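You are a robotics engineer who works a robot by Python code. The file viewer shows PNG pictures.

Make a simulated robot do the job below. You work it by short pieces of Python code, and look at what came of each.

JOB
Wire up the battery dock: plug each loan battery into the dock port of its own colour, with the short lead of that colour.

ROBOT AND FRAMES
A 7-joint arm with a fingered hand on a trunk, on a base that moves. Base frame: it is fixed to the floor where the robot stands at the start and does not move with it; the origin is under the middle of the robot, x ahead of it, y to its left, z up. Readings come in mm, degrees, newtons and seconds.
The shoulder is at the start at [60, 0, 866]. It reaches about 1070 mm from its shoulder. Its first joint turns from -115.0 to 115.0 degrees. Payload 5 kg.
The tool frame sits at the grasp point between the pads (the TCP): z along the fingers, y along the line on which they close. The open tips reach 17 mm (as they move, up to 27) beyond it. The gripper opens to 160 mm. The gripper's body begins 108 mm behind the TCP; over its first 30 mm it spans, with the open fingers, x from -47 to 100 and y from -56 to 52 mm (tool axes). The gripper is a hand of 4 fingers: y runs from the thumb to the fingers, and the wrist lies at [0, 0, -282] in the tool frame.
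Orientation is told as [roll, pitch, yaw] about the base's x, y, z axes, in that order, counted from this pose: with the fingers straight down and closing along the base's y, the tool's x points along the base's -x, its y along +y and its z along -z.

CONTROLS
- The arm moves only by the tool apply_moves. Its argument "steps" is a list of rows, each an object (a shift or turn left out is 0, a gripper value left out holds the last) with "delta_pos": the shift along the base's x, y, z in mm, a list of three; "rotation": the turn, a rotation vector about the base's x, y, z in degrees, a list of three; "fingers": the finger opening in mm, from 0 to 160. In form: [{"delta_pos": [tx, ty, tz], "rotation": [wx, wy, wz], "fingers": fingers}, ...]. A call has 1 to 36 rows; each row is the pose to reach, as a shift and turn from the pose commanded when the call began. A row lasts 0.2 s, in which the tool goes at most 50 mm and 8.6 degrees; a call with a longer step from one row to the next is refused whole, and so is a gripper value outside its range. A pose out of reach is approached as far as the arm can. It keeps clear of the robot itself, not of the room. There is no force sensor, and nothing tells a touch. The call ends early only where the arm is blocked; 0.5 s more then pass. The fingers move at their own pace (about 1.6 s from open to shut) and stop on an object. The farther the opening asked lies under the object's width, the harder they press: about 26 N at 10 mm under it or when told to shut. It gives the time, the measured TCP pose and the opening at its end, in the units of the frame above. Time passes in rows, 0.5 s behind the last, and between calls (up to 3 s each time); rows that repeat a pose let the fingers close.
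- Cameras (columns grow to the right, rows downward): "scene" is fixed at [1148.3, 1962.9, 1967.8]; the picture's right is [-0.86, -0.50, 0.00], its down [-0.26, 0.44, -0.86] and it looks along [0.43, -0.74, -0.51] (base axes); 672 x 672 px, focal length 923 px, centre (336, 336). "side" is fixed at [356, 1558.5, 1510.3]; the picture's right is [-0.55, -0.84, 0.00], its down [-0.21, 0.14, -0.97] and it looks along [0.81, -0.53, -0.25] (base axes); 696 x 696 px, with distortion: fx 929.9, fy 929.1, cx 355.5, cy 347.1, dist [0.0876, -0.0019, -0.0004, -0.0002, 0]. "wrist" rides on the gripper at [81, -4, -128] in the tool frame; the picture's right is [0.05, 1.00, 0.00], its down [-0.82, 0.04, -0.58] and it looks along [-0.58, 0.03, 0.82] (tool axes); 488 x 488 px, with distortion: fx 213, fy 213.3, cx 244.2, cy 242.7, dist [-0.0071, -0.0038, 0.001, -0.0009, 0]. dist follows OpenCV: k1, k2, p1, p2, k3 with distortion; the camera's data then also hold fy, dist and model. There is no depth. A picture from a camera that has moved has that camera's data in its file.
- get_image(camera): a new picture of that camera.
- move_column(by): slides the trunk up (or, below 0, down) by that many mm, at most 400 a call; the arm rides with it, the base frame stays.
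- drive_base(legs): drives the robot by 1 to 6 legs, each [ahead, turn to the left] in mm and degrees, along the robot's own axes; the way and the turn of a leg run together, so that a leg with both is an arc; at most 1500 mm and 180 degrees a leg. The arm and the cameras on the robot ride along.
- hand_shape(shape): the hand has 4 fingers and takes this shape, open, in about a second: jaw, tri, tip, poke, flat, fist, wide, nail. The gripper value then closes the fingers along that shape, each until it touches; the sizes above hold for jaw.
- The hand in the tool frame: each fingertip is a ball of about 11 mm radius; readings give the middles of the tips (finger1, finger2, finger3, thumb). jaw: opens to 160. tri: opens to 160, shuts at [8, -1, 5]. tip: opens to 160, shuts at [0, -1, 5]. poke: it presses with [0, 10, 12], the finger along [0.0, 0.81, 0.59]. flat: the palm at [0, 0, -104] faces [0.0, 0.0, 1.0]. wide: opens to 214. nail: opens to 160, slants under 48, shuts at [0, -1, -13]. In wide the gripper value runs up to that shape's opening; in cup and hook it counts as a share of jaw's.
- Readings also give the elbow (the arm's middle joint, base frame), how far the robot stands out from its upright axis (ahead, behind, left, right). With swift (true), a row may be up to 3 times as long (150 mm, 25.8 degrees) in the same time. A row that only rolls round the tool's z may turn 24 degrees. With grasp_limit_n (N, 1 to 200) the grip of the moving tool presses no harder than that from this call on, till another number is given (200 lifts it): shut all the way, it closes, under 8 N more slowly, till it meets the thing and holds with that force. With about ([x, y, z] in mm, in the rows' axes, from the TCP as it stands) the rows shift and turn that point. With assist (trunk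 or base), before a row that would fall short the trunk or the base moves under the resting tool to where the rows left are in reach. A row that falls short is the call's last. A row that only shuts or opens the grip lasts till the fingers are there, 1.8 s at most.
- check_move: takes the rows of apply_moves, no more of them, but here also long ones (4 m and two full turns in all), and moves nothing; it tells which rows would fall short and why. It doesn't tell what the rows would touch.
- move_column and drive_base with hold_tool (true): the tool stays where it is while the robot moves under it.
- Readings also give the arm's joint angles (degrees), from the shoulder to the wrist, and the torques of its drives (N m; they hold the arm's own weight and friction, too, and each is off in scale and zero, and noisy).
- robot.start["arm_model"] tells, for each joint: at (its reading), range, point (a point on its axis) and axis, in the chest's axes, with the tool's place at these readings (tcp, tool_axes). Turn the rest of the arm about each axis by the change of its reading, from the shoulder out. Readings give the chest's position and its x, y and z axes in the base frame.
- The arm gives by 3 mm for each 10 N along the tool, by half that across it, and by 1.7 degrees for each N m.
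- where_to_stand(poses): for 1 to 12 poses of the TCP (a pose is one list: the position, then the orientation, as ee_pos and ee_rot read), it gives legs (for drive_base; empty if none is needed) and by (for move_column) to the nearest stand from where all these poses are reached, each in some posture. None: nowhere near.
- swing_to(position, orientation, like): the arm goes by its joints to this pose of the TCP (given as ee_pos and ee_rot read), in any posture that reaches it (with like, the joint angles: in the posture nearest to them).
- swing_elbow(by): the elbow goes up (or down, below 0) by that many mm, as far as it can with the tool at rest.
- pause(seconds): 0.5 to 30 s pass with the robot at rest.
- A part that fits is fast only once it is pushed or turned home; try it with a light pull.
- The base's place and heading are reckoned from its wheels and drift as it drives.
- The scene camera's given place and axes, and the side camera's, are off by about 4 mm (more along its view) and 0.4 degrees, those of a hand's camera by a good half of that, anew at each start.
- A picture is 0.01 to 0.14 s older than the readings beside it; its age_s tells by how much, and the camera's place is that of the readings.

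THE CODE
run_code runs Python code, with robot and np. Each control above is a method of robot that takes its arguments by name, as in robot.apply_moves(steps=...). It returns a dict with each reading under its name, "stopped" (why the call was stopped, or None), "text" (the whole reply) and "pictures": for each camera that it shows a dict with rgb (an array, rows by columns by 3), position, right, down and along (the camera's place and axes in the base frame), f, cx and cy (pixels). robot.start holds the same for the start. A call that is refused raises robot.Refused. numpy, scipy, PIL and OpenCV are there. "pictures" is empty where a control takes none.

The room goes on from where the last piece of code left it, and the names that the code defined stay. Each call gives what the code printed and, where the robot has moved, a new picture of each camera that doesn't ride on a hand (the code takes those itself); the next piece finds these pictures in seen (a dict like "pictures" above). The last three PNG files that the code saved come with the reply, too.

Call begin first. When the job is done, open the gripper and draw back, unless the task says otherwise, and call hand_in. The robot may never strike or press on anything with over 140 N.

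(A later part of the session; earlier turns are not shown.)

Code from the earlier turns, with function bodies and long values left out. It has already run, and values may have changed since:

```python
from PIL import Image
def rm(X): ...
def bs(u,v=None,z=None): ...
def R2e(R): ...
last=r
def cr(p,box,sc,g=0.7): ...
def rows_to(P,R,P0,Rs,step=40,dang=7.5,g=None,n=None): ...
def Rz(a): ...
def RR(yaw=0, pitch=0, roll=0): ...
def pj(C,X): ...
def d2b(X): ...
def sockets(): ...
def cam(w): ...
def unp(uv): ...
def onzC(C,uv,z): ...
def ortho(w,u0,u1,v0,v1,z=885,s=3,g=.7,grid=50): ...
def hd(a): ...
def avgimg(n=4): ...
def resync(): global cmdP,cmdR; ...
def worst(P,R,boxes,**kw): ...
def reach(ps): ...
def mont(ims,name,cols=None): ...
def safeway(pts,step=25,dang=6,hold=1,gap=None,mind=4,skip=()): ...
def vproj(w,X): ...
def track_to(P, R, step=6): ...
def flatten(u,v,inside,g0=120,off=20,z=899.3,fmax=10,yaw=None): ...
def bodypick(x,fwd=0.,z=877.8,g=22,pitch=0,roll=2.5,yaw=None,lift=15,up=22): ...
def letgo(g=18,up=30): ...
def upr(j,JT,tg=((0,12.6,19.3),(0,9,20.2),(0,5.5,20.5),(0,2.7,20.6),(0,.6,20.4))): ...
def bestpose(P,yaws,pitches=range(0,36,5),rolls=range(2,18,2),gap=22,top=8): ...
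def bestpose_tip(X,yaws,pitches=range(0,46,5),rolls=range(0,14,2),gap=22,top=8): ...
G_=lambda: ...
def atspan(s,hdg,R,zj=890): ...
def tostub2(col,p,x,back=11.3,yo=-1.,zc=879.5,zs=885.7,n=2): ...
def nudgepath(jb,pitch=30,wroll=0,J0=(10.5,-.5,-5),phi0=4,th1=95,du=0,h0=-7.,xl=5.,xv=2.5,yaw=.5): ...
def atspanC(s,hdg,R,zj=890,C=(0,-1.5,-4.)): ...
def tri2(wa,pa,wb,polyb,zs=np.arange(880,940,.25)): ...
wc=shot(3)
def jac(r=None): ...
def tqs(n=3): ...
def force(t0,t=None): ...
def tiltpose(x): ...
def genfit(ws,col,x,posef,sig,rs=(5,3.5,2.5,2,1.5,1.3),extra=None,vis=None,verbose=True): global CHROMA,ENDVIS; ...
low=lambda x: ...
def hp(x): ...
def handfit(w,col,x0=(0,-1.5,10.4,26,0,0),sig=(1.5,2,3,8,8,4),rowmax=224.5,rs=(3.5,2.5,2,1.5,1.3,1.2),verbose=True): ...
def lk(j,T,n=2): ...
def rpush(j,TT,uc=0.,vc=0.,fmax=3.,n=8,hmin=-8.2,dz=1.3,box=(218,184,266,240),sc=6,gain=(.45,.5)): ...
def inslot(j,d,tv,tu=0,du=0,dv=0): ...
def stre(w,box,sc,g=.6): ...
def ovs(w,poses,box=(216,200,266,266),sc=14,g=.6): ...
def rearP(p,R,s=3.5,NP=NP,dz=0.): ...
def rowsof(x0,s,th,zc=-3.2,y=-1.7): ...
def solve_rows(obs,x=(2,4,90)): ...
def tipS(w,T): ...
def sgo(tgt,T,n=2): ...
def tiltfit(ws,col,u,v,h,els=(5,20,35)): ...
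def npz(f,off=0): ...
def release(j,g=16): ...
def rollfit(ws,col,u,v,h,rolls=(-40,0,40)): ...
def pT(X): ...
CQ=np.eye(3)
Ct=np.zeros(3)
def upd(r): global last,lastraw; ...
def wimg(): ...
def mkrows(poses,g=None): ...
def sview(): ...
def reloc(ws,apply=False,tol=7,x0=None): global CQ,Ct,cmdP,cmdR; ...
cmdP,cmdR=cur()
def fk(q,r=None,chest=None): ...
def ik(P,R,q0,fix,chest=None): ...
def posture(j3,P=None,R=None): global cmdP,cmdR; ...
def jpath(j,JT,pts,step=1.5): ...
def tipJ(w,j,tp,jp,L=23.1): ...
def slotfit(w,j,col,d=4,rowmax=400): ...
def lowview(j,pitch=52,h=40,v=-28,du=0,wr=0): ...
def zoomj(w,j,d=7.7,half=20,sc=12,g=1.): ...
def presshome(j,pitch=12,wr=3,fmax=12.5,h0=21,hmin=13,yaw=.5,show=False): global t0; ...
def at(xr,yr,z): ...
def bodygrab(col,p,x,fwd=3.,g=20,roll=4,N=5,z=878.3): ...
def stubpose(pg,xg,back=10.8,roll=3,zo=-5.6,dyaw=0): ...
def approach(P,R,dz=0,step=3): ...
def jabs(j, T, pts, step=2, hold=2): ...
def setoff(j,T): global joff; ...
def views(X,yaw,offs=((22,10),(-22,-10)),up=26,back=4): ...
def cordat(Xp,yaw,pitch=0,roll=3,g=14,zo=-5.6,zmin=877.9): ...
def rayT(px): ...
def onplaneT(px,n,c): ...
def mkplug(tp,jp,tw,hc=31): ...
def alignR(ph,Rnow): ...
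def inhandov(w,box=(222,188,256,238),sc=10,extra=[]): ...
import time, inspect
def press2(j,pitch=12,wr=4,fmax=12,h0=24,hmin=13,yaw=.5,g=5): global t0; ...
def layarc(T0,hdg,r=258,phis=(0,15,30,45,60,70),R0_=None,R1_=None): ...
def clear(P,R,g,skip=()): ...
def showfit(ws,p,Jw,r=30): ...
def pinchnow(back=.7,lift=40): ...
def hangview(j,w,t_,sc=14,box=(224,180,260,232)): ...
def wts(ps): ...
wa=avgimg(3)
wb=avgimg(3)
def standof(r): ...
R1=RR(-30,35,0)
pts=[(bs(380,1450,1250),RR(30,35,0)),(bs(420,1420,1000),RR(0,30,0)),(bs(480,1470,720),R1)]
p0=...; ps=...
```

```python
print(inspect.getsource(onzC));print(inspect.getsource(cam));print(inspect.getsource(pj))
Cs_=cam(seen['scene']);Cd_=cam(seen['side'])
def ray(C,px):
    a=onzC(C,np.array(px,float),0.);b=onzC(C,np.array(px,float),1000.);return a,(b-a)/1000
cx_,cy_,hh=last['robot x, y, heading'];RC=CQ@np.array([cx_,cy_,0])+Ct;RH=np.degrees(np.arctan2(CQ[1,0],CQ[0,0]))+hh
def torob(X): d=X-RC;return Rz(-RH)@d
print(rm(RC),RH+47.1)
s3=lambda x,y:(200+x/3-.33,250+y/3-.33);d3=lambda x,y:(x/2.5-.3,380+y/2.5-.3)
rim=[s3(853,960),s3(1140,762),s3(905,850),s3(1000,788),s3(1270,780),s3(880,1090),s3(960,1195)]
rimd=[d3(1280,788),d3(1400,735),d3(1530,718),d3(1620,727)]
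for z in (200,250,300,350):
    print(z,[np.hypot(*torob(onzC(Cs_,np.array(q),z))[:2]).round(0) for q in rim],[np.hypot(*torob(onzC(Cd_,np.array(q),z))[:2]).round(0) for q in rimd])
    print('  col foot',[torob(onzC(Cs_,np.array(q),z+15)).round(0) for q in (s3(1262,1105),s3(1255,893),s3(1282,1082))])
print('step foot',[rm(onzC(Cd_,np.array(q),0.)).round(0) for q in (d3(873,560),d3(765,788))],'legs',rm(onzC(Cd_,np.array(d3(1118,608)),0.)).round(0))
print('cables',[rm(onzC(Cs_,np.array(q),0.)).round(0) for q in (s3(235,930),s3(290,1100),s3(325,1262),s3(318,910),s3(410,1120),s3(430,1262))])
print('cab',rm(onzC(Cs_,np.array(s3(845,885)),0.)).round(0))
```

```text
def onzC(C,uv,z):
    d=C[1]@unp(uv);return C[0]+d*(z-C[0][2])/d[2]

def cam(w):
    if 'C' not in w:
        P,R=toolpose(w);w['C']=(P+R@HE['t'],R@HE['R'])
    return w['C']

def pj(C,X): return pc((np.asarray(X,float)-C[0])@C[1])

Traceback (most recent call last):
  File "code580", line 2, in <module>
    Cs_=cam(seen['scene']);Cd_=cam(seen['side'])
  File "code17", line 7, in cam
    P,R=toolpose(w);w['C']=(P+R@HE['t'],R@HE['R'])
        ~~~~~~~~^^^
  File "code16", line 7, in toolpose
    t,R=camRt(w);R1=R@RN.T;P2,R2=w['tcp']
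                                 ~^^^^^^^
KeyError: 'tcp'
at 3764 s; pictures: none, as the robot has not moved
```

```python
import cv2
def fray(name,px):
    c=seen[name];px=np.array(px,float)
    if name=='side':
        n=cv2.undistortPoints(px.reshape(1,1,2),np.array([[929.9,0,355.5],[0,929.1,347.1],[0,0,1]]),np.array([0.0876,-0.0019,-0.0004,-0.0002,0]))[0,0]
    else: n=(px+.5-np.array([c['cx'],c['cy']]))/c['f']
    d=np.array(c['right'])*n[0]+np.array(c['down'])*n[1]+np.array(c['along']);return np.array(c['position'],float),d/np.linalg.norm(d)
def fz(name,px,z): o,d=fray(name,px);return o+d*(z-o[2])/d[2]
def ftri(ps,pd):
    A=np.zeros((3,3));b=np.zeros(3)
    for o,d in (fray('scene',ps),fray('side',pd)): Mx=np.eye(3)-np.outer(d,d);A+=Mx;b+=Mx@o
    return np.linalg.solve(A,b)
s3=lambda x,y:(200+x/3-.33,250+y/3-.33);d3=lambda x,y:(x/2.5-.3,380+y/2.5-.3)
print('desk corners',rm(ftri(s3(943,772),d3(980,316))),rm(ftri(s3(133,900),d3(312,250))),'port0',rm(ftri(s3(628,271),d3(1055,26))),rm(d2b(sockets()[0])))
print(rm(fz('scene',s3(943,772),882.5)),rm(fz('side',d3(980,316),882.5)),rm(fz('scene',s3(628,271),920.7)),rm(fz('side',d3(1055,26),920.7)))
cx_,cy_,hh=last['robot x, y, heading'];RC=CQ@np.array([cx_,cy_,0])+Ct;RH=np.degrees(np.arctan2(CQ[1,0],CQ[0,0]))+hh
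def torob(X): d=X-RC;return Rz(-RH)@d
print(rm(RC),RH+47.1,'shoulder',torob(ftri(s3(1290,170),(623,357))))
rim=[s3(853,960),s3(1140,762),s3(905,850),s3(1000,788),s3(1270,780),s3(880,1090),s3(960,1195)]
rimd=[d3(1280,788),d3(1400,735),d3(1530,718),d3(1620,727)]
for z in (200,250,300,350):
    print(z,[np.hypot(*torob(fz('scene',q,z))[:2]).round(0) for q in rim],[np.hypot(*torob(fz('side',q,z))[:2]).round(0) for q in rimd])
    print('  col foot',[torob(fz('scene',q,z+15)).round(0) for q in (s3(1262,1105),s3(1255,893),s3(1282,1082))])
print('step foot',[rm(fz('side',q,0.)).round(0) for q in (d3(873,560),d3(765,788))],'legs',rm(fz('side',d3(1118,608),0.)).round(0))
print('cables',[rm(fz('scene',q,0.)).round(0) for q in (s3(235,930),s3(290,1100),s3(325,1262),s3(318,910),s3(410,1120),s3(430,1262))])
print('cab',rm(fz('scene',s3(845,885),0.)).round(0))
```

```text
desk corners [ 482.68 1602.25  880.49] [ 482.53 2078.16  880.1 ] port0 [ 999.78 1643.    922.4 ] [ 973.25 1621.43  920.69]
[ 479.75 1603.93  882.5 ] [ 479.68 1601.22  882.5 ] [1002.98 1641.84  920.7 ] [1004.37 1643.96  920.7 ]
[ 796.39 1133.12    0.25] 65.0586355552357 shoulder [ 103.34   44.93 1070.7 ]
200 [np.float64(335.0), np.float64(378.0), np.float64(357.0), np.float64(371.0), np.float64(371.0), np.float64(313.0), np.float64(297.0)] [np.float64(375.0), np.float64(393.0), np.float64(410.0), np.float64(412.0)]
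  col foot [array([ -7.,  57., 215.]), array([ -12., -194.,  215.]), array([-24.,  29., 215.])]
250 [np.float64(332.0), np.float64(322.0), np.float64(330.0), np.float64(327.0), np.float64(310.0), np.float64(331.0), np.float64(329.0)] [np.float64(331.0), np.float64(327.0), np.float64(333.0), np.float64(331.0)]
  col foot [array([  3., 106., 265.]), array([  -2., -138.,  265.]), array([-14.,  78., 265.])]
300 [np.float64(336.0), np.float64(267.0), np.float64(311.0), np.float64(289.0), np.float64(249.0), np.float64(354.0), np.float64(364.0)] [np.float64(299.0), np.float64(268.0), np.float64(257.0), np.float64(251.0)]
  col foot [array([ 12., 154., 315.]), array([  8., -82., 315.]), array([ -4., 127., 315.])]
350 [np.float64(348.0), np.float64(216.0), np.float64(301.0), np.float64(258.0), np.float64(189.0), np.float64(382.0), np.float64(401.0)] [np.float64(283.0), np.float64(220.0), np.float64(184.0), np.float64(171.0)]
  col foot [array([ 22., 203., 365.]), array([ 18., -27., 365.]), array([  6., 176., 365.])]
step foot [array([1664., 1975.,    0.]), array([1188., 1972.,    0.])] legs [1628. 1661.    0.]
cables [array([1338., 1907.,    0.]), array([1113., 1893.,    0.]), array([ 928., 1897.,    0.]), array([1347., 1822.,    0.]), array([1066., 1791.,    0.]), array([ 909., 1808.,    0.])]
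cab [1266. 1298.    0.]
at 3764 s; pictures: none, as the robot has not moved
```

```python
OFF=bs(28,22,0)
def T_(ps,pd): X=ftri(ps,pd)-OFF;return 'room',rm(X).round(0),'rob',torob(X).round(0)
print('vent L',T_(s3(1255,457),d3(1452,187)))
print('chest FL bottom',T_(s3(1160,478),d3(1405,218)))
print('chest FL top',T_(s3(1190,400),d3(1405,125)))
print('chest FR top',T_(s3(1150,200),d3(1480,45)))
print('shelf corner bottom',T_((289,209),(352,265)),'top',T_((288,196),(352,250)))
for z in (880,900,920):print(z,'led',torob(fz('scene',s3(1117,363),z)-OFF).round(0))
mont([cr(seen['scene']['rgb'],(230,130,330,230),6,.6),cr(seen['side']['rgb'],(310,200,410,300),6,.6),cr(seen['side']['rgb'],(536,340,696,500),4,.6)],'a.png')
```

```text
vent L ('room', array([ 654., 1286.,  924.]), 'rob', array([ 79., 194., 924.]))
chest FL bottom ('room', array([ 711., 1318.,  874.]), 'rob', array([132., 156., 874.]))
chest FL top ('room', array([ 685., 1321.,  955.]), 'rob', array([124., 180., 954.]))
chest FR top ('room', array([ 888., 1263.,  970.]), 'rob', array([156., -28., 970.]))
shelf corner bottom ('room', array([1222., 1838., 1147.]), 'rob', array([ 818.,  -88., 1147.])) top ('room', array([1219., 1839., 1182.]), 'rob', array([ 818.,  -86., 1182.]))
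880 led [162.  28. 880.]
900 led [164.  60. 900.]
920 led [167.  92. 920.]
at 3764 s; pictures: a.png
```

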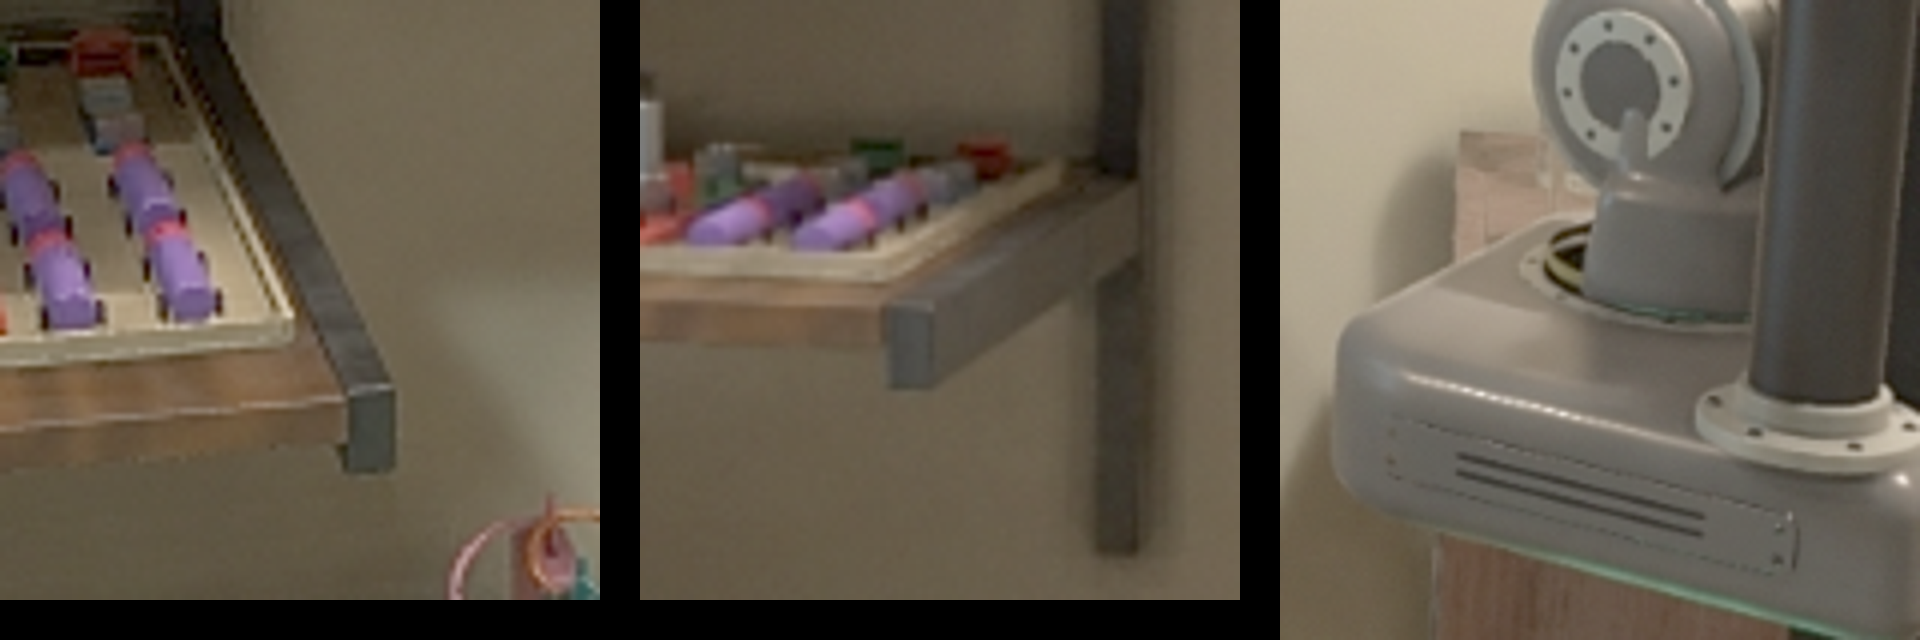

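```python
R1=RR(-90,-5,0)
pts=[(bs(330,1450,1200),RR(20,25,0)),(bs(330,1350,1000),RR(-40,10,0)),(bs(360,1330,900),R1)]
ps=[];p0=(cmdP,cmdR)
for p_ in pts: ps+=rows_to(p_[0],p_[1],*p0,40,7.5);p0=p_
print(len(ps),reach(ps[:36])[1][:100])
safeway(pts,step=40,dang=7.5,hold=2);wa=avgimg(3);print(last['joint angles'],last['stands out'])
Image.fromarray(cr(wa['rgb'],(0,0,488,300),3,.6)).save('a.png')
```

```text
24 every row is in reach
fingertips at the last pose, as now bent (base frame): [[1293.0, 750.0, 915.0]
min dock ('bar', 554.0, [-30, 124, -14]) [ 360. 1330.  900.] furn ('panel', 605.4, [0, -62, -47]) [ 347.5 1537.5 1375. ]
[-46.8, 29.9, 61.1, 116.2, -49.5, 56.6, 86.3] [302.0, 302.0, 577.0, 345.0]
at 3771 s; pictures: scene, side, a.png
```

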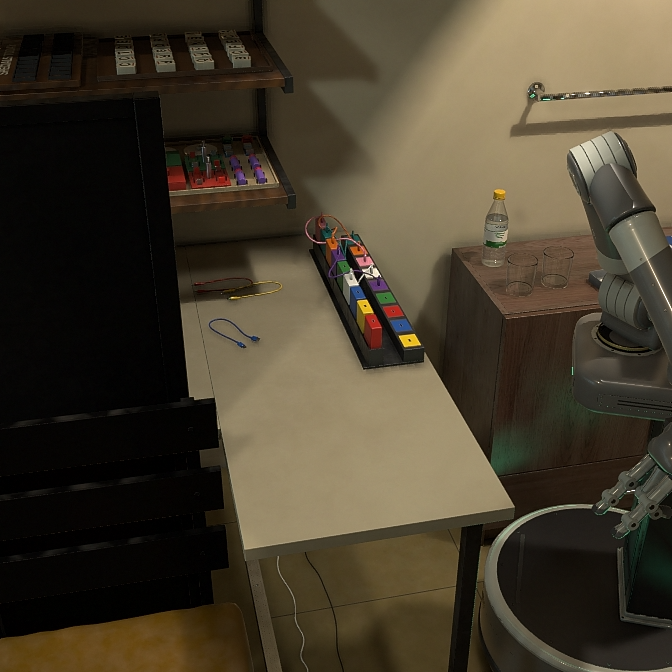

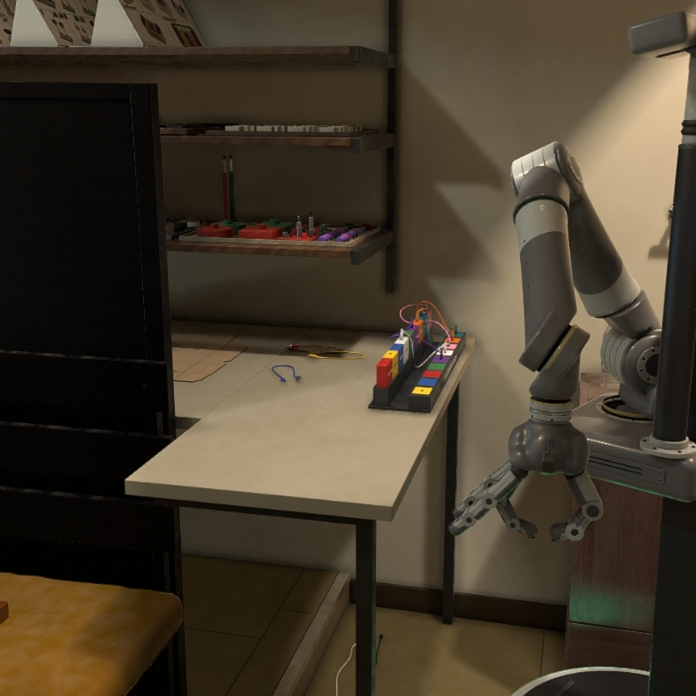

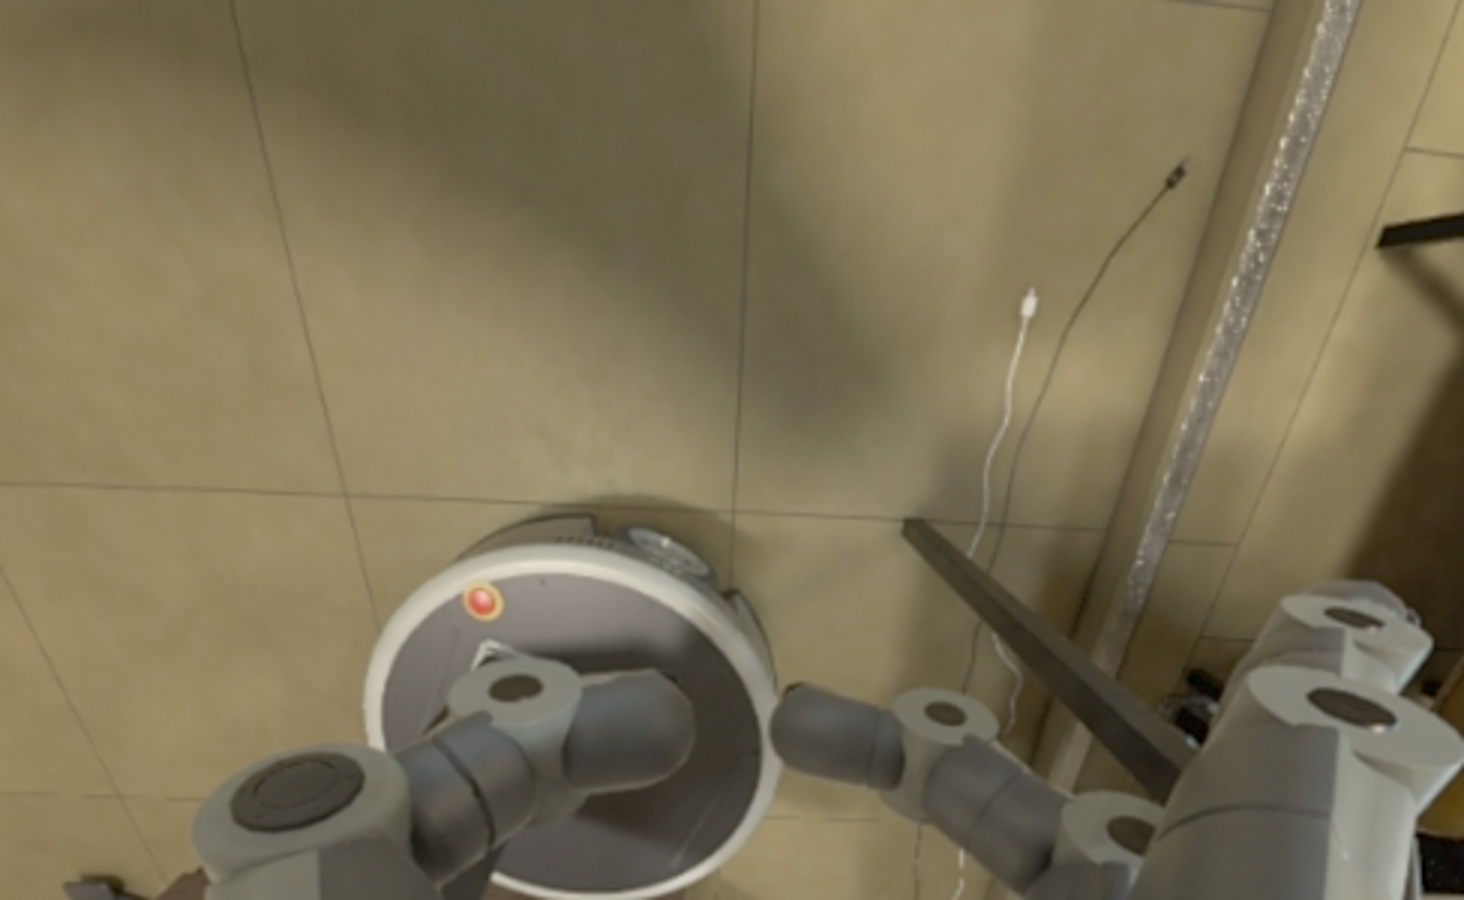

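```python
print(rm(onzC(cam(wa),np.array([913/3,525/3]),0.)),[rm(onzC(cam(wa),np.array(q)/3,0.)).round(0) for q in ((1215,215),(1105,545),(1080,610))],[torob(onzC(cam(wa),np.array(q)/3,z_)).round(0) for q,z_ in (((665,537),80),((592,515),40),((738,592),40))])
R1=RR(-25,-38,0)
safeway([(bs(380,1400,1150),RR(-70,0,0)),(bs(650,1560,1200),RR(-40,-15,0)),(bs(930,1480,1180),R1)],step=40,dang=7.5,hold=2);wb=avgimg(3);print(last['joint angles'],last['stands out'])
Image.fromarray(cr(wb['rgb'],(0,0,488,300),3,.6)).save('a.png')
mont([ortho(wb,500,1400,900,1600,z=z_,s=1,grid=100) for z_ in (965,910)],'b.png')
```

```text
[ 505.59 1636.      0.  ] [array([  90., 1955.,    0.]), array([ 519., 1956.,    0.]), array([ 630., 1951.,    0.])] [array([ -9., 294.,  80.]), array([-119.,  262.,   40.]), array([132., 260.,  40.])]
min dock ('bats', 246.5, [-30, 124, -14]) [ 930. 1480. 1180.] furn ('shelf2', 227.1, [0, 0, -290]) [ 930. 1480. 1180.]
[23.7, 8.4, 30.3, 93.9, -67.7, 157.6, -150.5] [606.0, 302.0, 345.0, 345.0]
at 3776 s; pictures: scene, side, a.png, b.png
```

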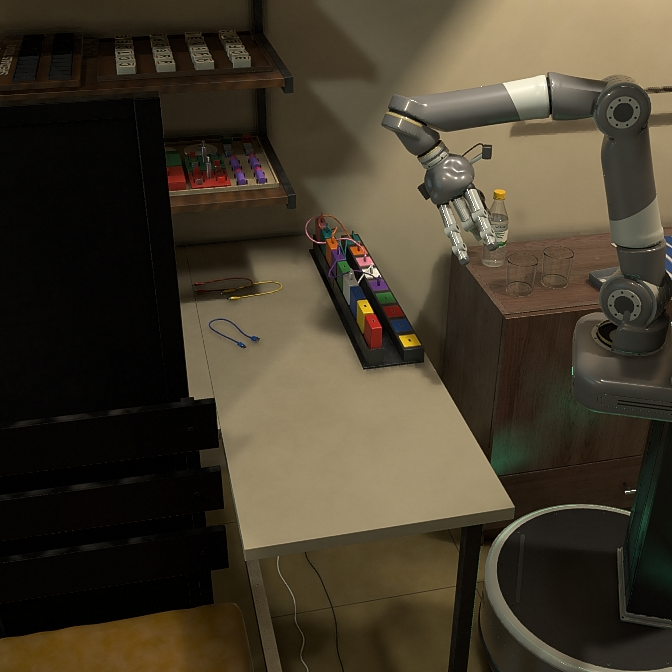

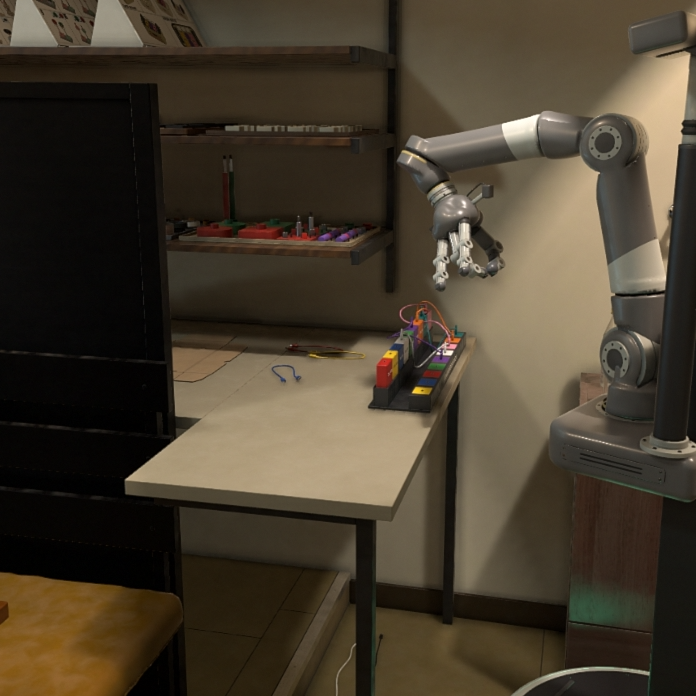

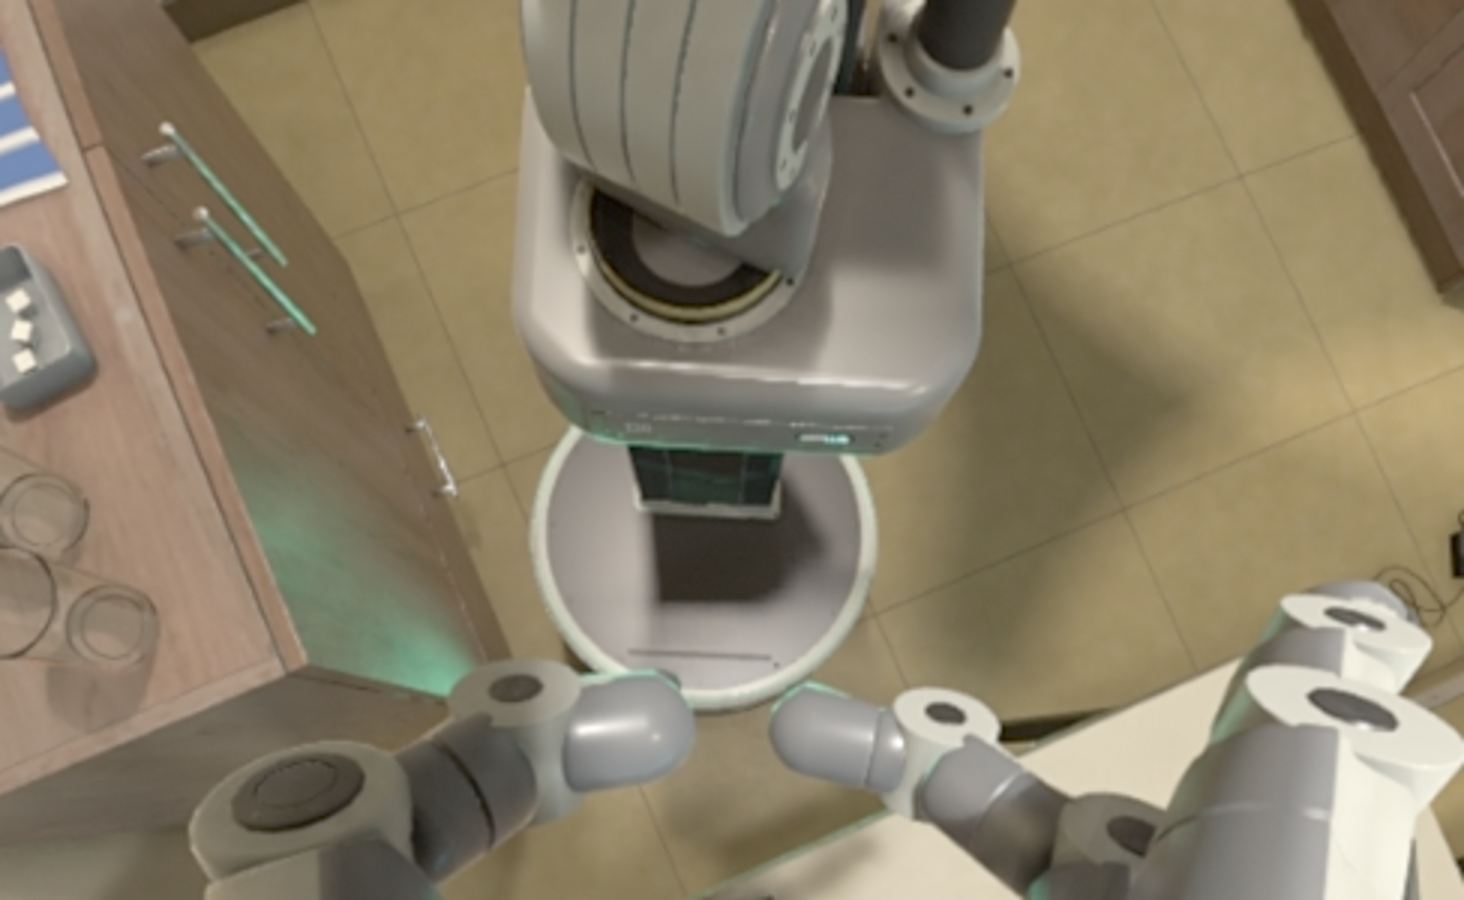

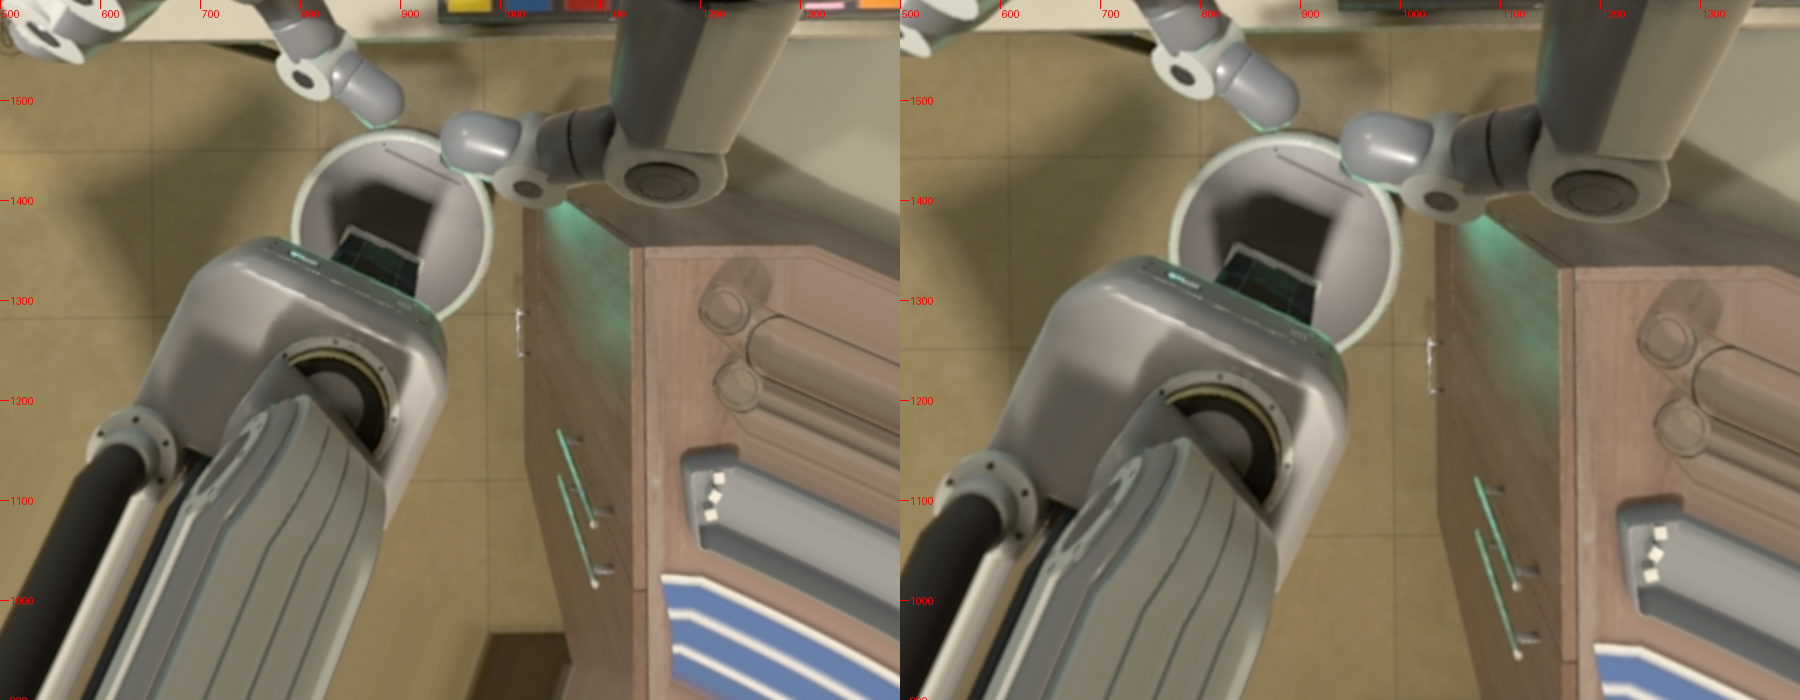

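```python
C=cam(wb)
def wray(w,px): C=cam(w);d=C[1]@unp(np.array(px,float));return C[0],d/np.linalg.norm(d)
def tri(rs):
    A=np.zeros((3,3));b=np.zeros(3)
    for o,d in rs: Mx=np.eye(3)-np.outer(d,d);A+=Mx;b+=Mx@o
    return np.linalg.solve(A,b)
def fr(n,px): o,d=fray(n,px);return o-OFF,d
print('cab top corner',rm(tri([wray(wb,(303/3,665/3)),fr('scene',s3(915,195))])))
for z_ in (240,255,270):print(z_,'rim',[torob(onzC(C,np.array(q)/3,z_)).round(0) for q in ((531,545),(877,535),(705,709))],'col',[torob(onzC(C,np.array(q)/3,z_+10)).round(0) for q in ((641,503),(775,506))])
print('chest',[torob(onzC(C,np.array(q)/3,z_)).round(0) for q,z_ in (((514,290),950),((982,300),950),((740,410),945),((740,447),885),((850,97),965))])
mont([cr(wb['rgb'],(190,130,290,190),12,.5)],'a.png')
```

```text
cab top corner [1212.58 1294.24  812.89]
240 rim [array([  32., -301.,  240.]), array([-15., 299., 240.]), array([303.,   9., 240.])] col [array([ -47., -114.,  250.]), array([-54., 117., 250.])]
255 rim [array([  37., -296.,  255.]), array([-10., 295., 255.]), array([304.,   9., 255.])] col [array([ -41., -113.,  265.]), array([-48., 116., 265.])]
270 rim [array([  42., -292.,  270.]), array([ -4., 292., 270.]), array([305.,   9., 270.])] col [array([ -35., -111.,  280.]), array([-42., 114., 280.])]
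chest [array([ 102., -112.,  950.]), array([ 89., 182., 950.]), array([168.,  31., 945.]), array([162.,  34., 885.]), array([-26.,  92., 965.])]
at 3776 s; pictures: a.png
```

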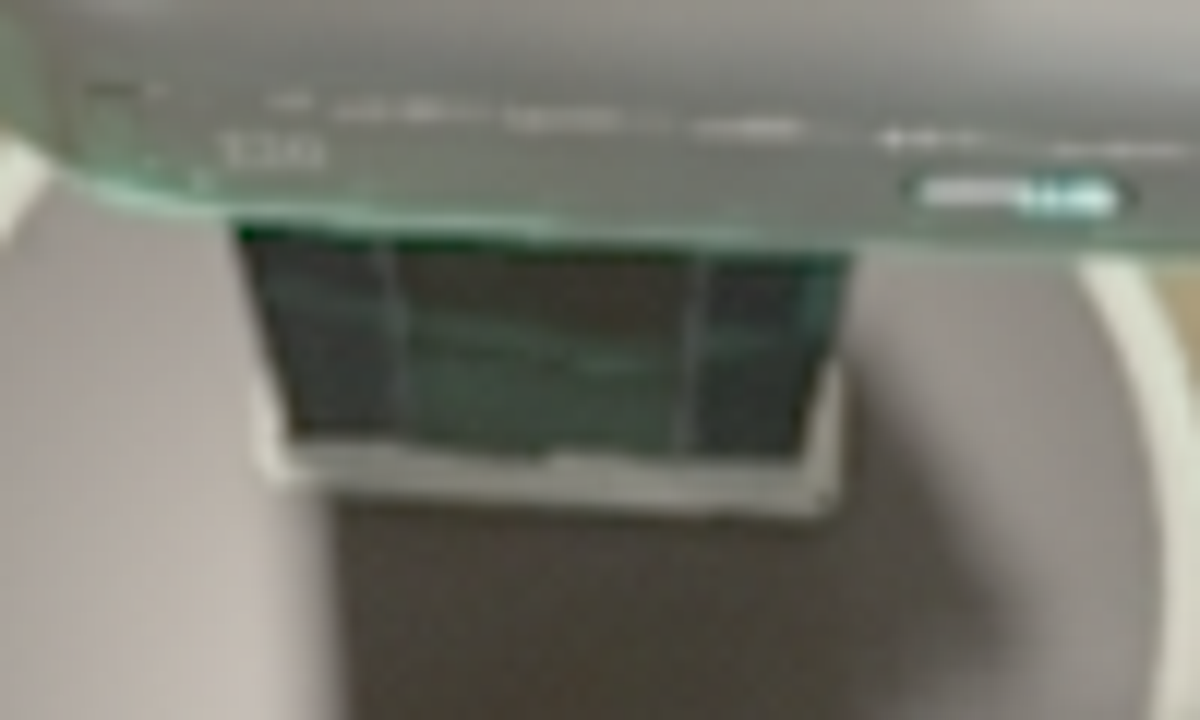

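```python
def stand():
    cx_,cy_,hh=last['robot x, y, heading'];c=CQ@np.array([cx_,cy_,0])+Ct;return rm(c)[:2],np.degrees(np.arctan2(CQ[1,0],CQ[0,0]))+hh+47.1
def robpt(x_,y_,z_):
    c,h=stand();return bs(*c,z_)+hd(h)*x_+hd(h+90)*y_
def margins():
    c,h=stand();a=np.radians(h);col=c[1]-42*np.sin(a)+110*abs(np.cos(a))
    print('stand',c.round(1),round(h,1),'column to desk',round(1579-col,1),'base to cabinet',round(np.hypot(*(c-[1212,1294]))-302,1),'to step',round(1951-c[1]-302),'chest z',last['chest position'][2].round(1))
def drive(legs):
    t_=last['clock'];r=upd(robot.drive_base(legs=[[float(a),float(b)] for a,b in legs]));resync();print(r['stopped'],'took',round(r['clock']-t_,1));margins();return r
safeway([(bs(800,1520,1150),RR(-25,-10,0)),(robpt(290,290,1080),RR(-20,0,0))],step=35,dang=7,hold=1);print(last['joint angles'])
r=upd(robot.move_column(by=190));resync();print(r['stopped'],rm(cmdP));margins()
r=drive([[0,10],[262,0]])
```

```text
min dock ('bats', 252.1, [-30, 110, -25]) [ 904. 1488. 1174.] furn ('shelf2', 263.4, [0, 0, -290]) [ 904. 1488. 1174.]
[2.8, -12.5, 48.4, 116.7, -15.1, 85.3, -78.3]
None [ 655.51 1519.48 1272.39]
stand [ 796.4 1133.1] 65.1 column to desk 437.6 base to cabinet 143.7 to step 516 chest z 1252.1
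None took 2.8
stand [ 869.  1384.1] 74.7 column to desk 206.3 base to cabinet 52.6 to step 265 chest z 1253.6
at 3785 s; pictures: scene, side
```

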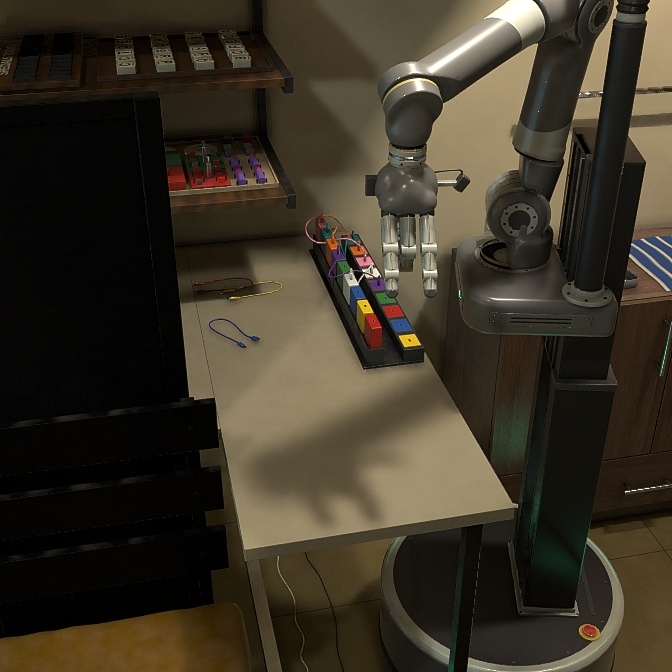

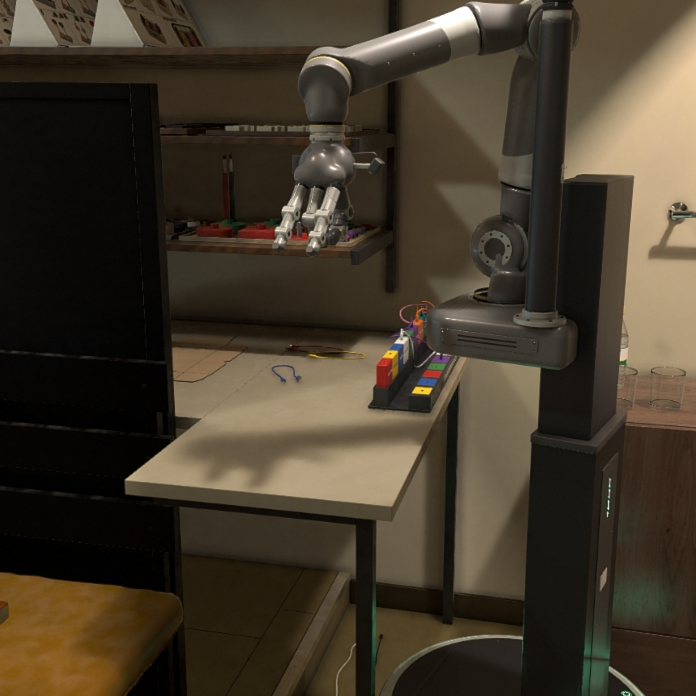

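```python
cx_,cy_,hh=last['robot x, y, heading'];RC=CQ@np.array([cx_,cy_,0])+Ct;RH=np.degrees(np.arctan2(CQ[1,0],CQ[0,0]))+hh
im1=cr(seen['scene']['rgb'],(530,340,640,420),7,.5);im2=cr(seen['side']['rgb'],(515,390,645,470),7,.5)
print('collar FL',T_((553,380),(531,437)),'RL',T_((615,384),(592,447)))
safeway([(bs(900,1800,1200),RR(0,-3,0)),(bs(1060,1790,1085),RR(.5,-5,0))],step=30,dang=7,hold=2);print(last['joint angles'],last['chest position'][2])
w=avgimg(3);reloc([w],apply=True);margins()
mont([im1,im2],'a.png');Image.fromarray(cr(w['rgb'],(0,0,488,300),2.5,.7)).save('b.png')
```

```text
collar FL ('room', array([ 765., 1375.,  913.]), 'rob', array([-37.,  98., 912.])) RL ('room', array([ 711., 1265.,  922.]), 'rob', array([-157.,  121.,  922.]))
min dock ('bats', 115.2, [30, 124, -14]) [1060. 1790. 1085.] furn ('shelf1', 95.4, [0, -62, -47]) [1060. 1790. 1085.]
[21.5, 11.9, 12.2, 125.1, -21.1, 56.0, -125.4] 1253.4456566289466
0 [([0], 0)] [-0.46  3.25  0.  ] -0.456 rms 0.0
1 [([], 49)] [-0.62  4.34  0.  ] -0.15 rms 0.24
2 [([], 48)] [-0.63  4.82 -0.  ] -0.034 rms 0.19
3 [([], 48)] [-0.61  4.93  0.  ] -0.016 rms 0.16
stand [ 868.3 1388.9] 74.6 column to desk 201.5 base to cabinet 54.6 to step 260 chest z 1253.4
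at 3789 s; pictures: scene, side, a.png, b.png
```

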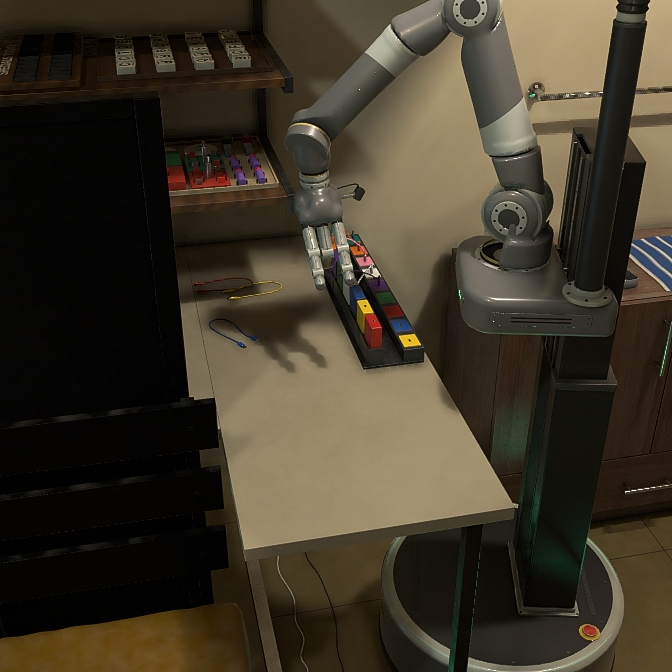

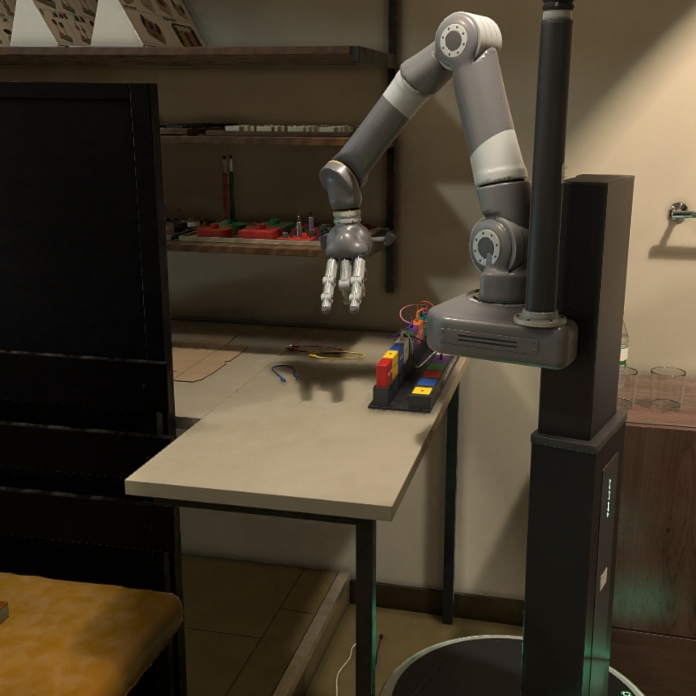

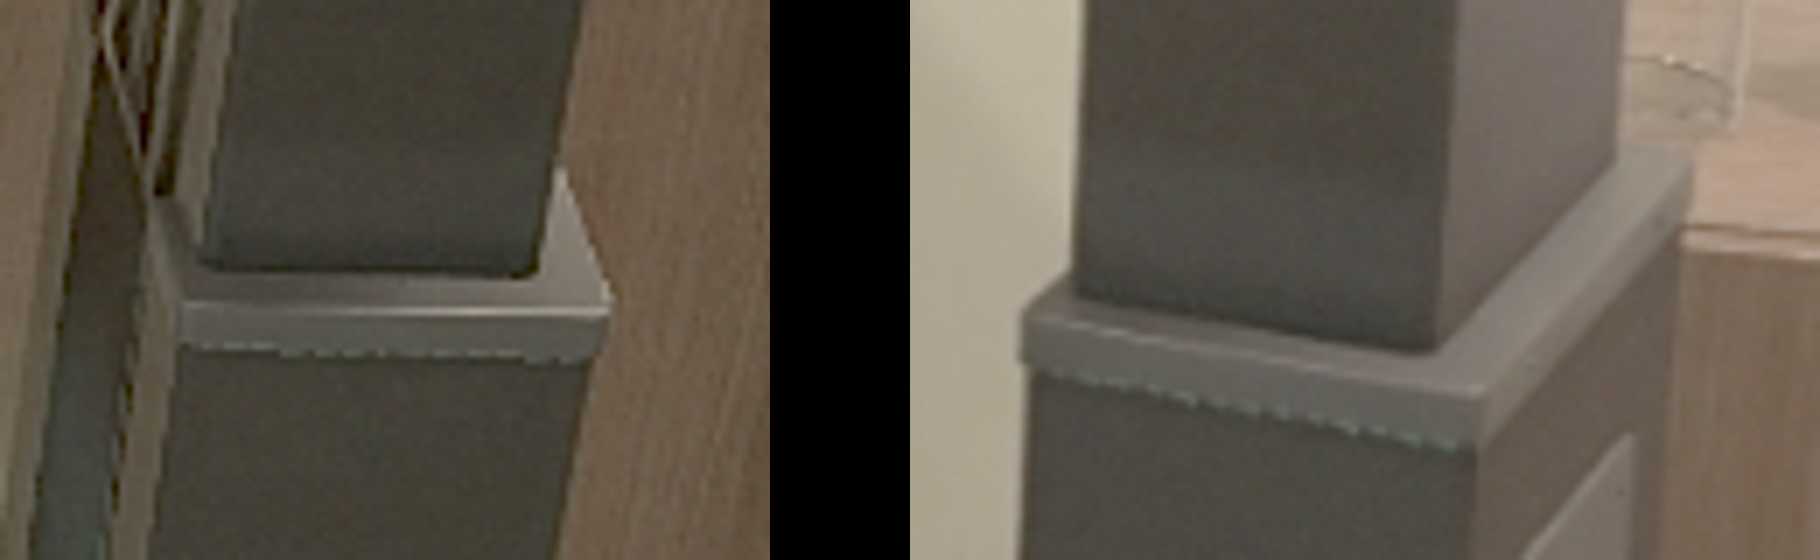

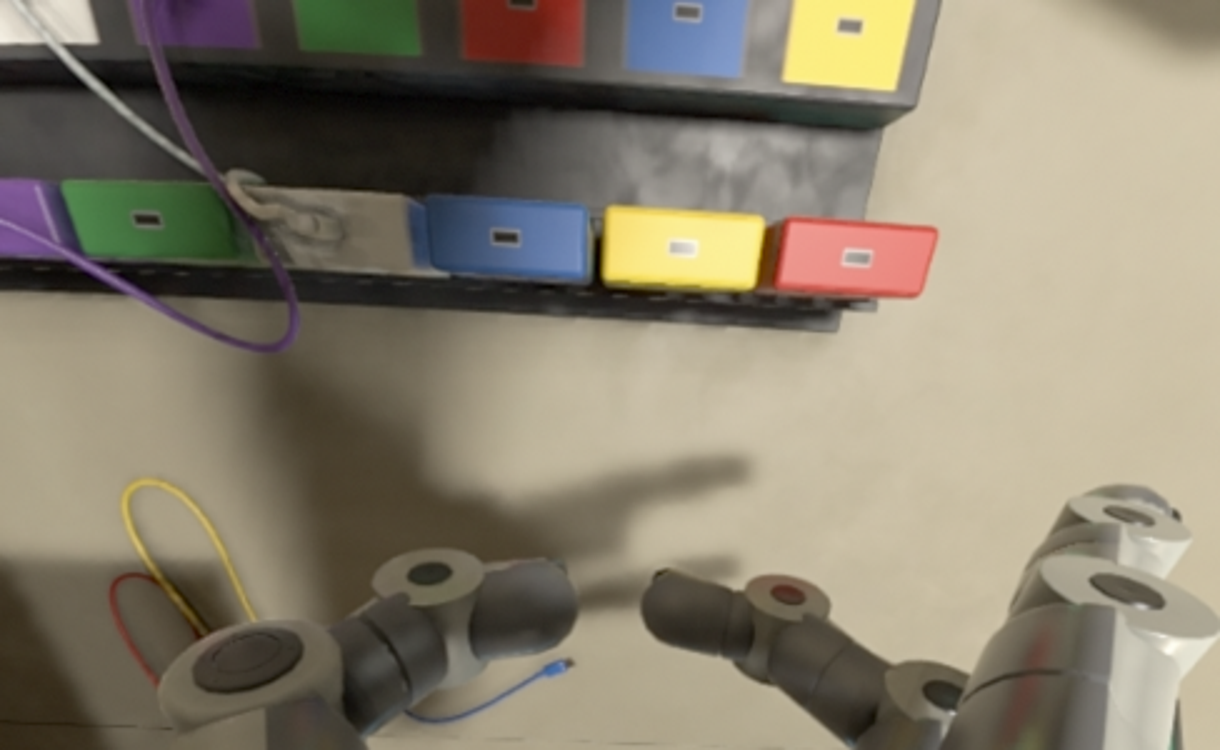

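```python
safeway([(bs(900,1800,1200),RR(0,-3,0)),(robpt(300,280,1270),RR(-10,0,0))],step=35,dang=7,hold=1)
c,h=stand();r=drive([[0,47.5-h]])
r=drive([[50,0]]);r=drive([[50,0]])
```

```text
min dock ('bats', 138.3, [30, 124, -14]) [1032.86 1795.8  1104.17] furn ('shelf1', 120.7, [0, -62, -47]) [1032.86 1795.8  1104.17]
None took 1.9
stand [ 867.2 1382.8] 47.9 column to desk 153.7 base to cabinet 54.0 to step 266 chest z 1253.2
None took 0.9
stand [ 900.7 1415.2] 48.0 column to desk 121.5 base to cabinet 32.1 to step 234 chest z 1252.7
None took 1.6
stand [ 937.2 1461.8] 47.7 column to desk 74.3 base to cabinet 20.0 to step 187 chest z 1253.6
at 3796 s; pictures: scene, side
```

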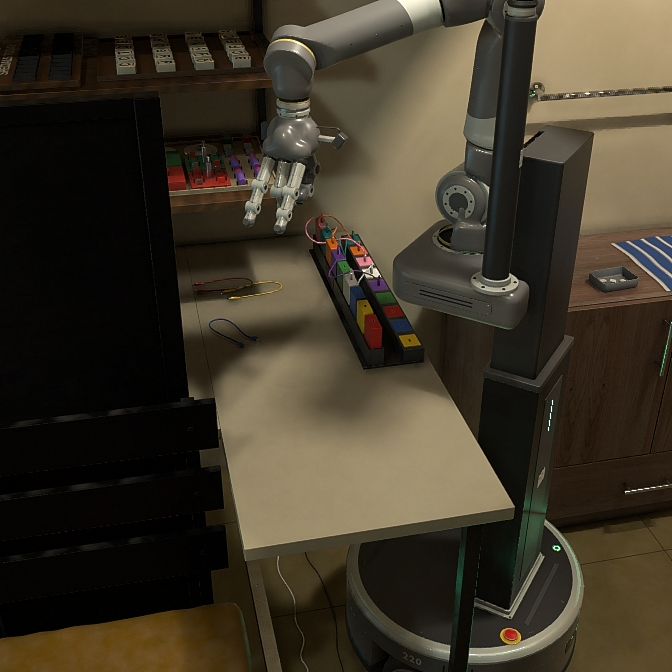

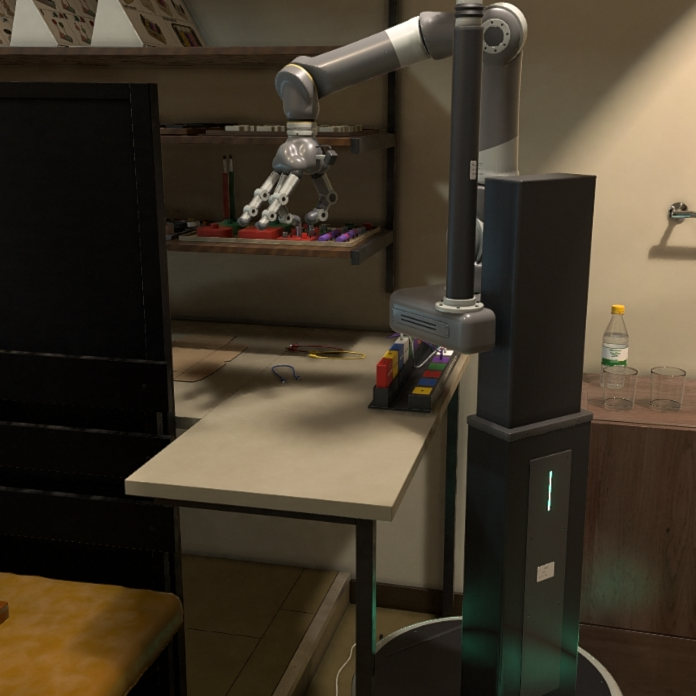

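```python
safeway([(bs(1000,1820,1220),RR(-10,-3,0)),(bs(1120,1800,1120),RR(.5,-8,0))],step=30,dang=7,hold=2)
w=avgimg(3);reloc([w],apply=True);margins();print(last['joint angles'])
safeway([(bs(1150,1720,1230),RR(-10,0,0)),(bs(1290,1520,1200),RR(-50,0,0)),(bs(1270,1340,1080),RR(-70,-8,0))],step=30,dang=7,hold=2);print(last['joint angles'])
wc=avgimg(4)
mont([ortho(wc,700,1400,1100,1900,z=250,s=1.2,grid=50,g=.6),cr(wc['rgb'],(0,0,488,300),2,.6)],'a.png')
```

```text
min dock ('plug12', 149.1, [0, -26, -2]) [1120. 1800. 1120.] furn ('shelf1', 33.9, [0, -62, -47]) [1120. 1800. 1120.]
0 [([0, 1, 2, 3, 9, 10, 13], 0)] [1.33 1.19 0.03] -0.145 rms 0.35
1 [([0, 1, 2, 3, 9, 10, 13], 0)] [1.33 1.19 0.03] -0.145 rms 0.35
2 [([0, 1, 2, 3, 9, 10, 13], 0)] [1.33 1.19 0.03] -0.145 rms 0.35
3 [([0, 1, 2, 3, 9, 10, 13], 0)] [1.33 1.19 0.03] -0.145 rms 0.35
stand [ 938.1 1463.6] 47.6 column to desk 72.2 base to cabinet 20.2 to step 185 chest z 1253.7
[4.9, 2.0, 23.7, 131.1, -22.0, 63.9, -128.3]
min dock ('plug12', 158.9, [0, -26, -2]) [1127.42 1785.06 1142.02] furn ('shelf1', 35.8, [0, -62, -47]) [1127.42 1785.06 1142.02]
STOP None err [ 16.27 145.64  96.58] 17.650723659453394 [112.7, 91.6, 126.7, 134.1, -134.9, 161.7, -123.1]
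Traceback (most recent call last):
  File "code589", line 3, in <module>
    safeway([(bs(1150,1720,1230),RR(-10,0,0)),(bs(1290,1520,1200),RR(-50,0,0)),(bs(1270,1340,1080),RR(-70,-8,0))],step=30,dang=7,hold=2);print(last['joint angles'])
    ~~~~~~~^^^^^^^^^^^^^^^^^^^^^^^^^^^^^^^^^^^^^^^^^^^^^^^^^^^^^^^^^^^^^^^^^^^^^^^^^^^^^^^^^^^^^^^^^^^^^^^^^^^^^^^^^^^^^^^^^^^^^^^^^^^^^
  File "code237", line 10, in safeway
    for i in range(0,len(ps),36): r=run(ps[i:i+36])
                                    ~~~^^^^^^^^^^^^
  File "code145", line 14, in run
    cmdP,cmdR=P,R;raise RuntimeError('fell short')
                  ^^^^^^^^^^^^^^^^^^^^^^^^^^^^^^^^
RuntimeError: fell short
at 3806 s; pictures: scene, side
```

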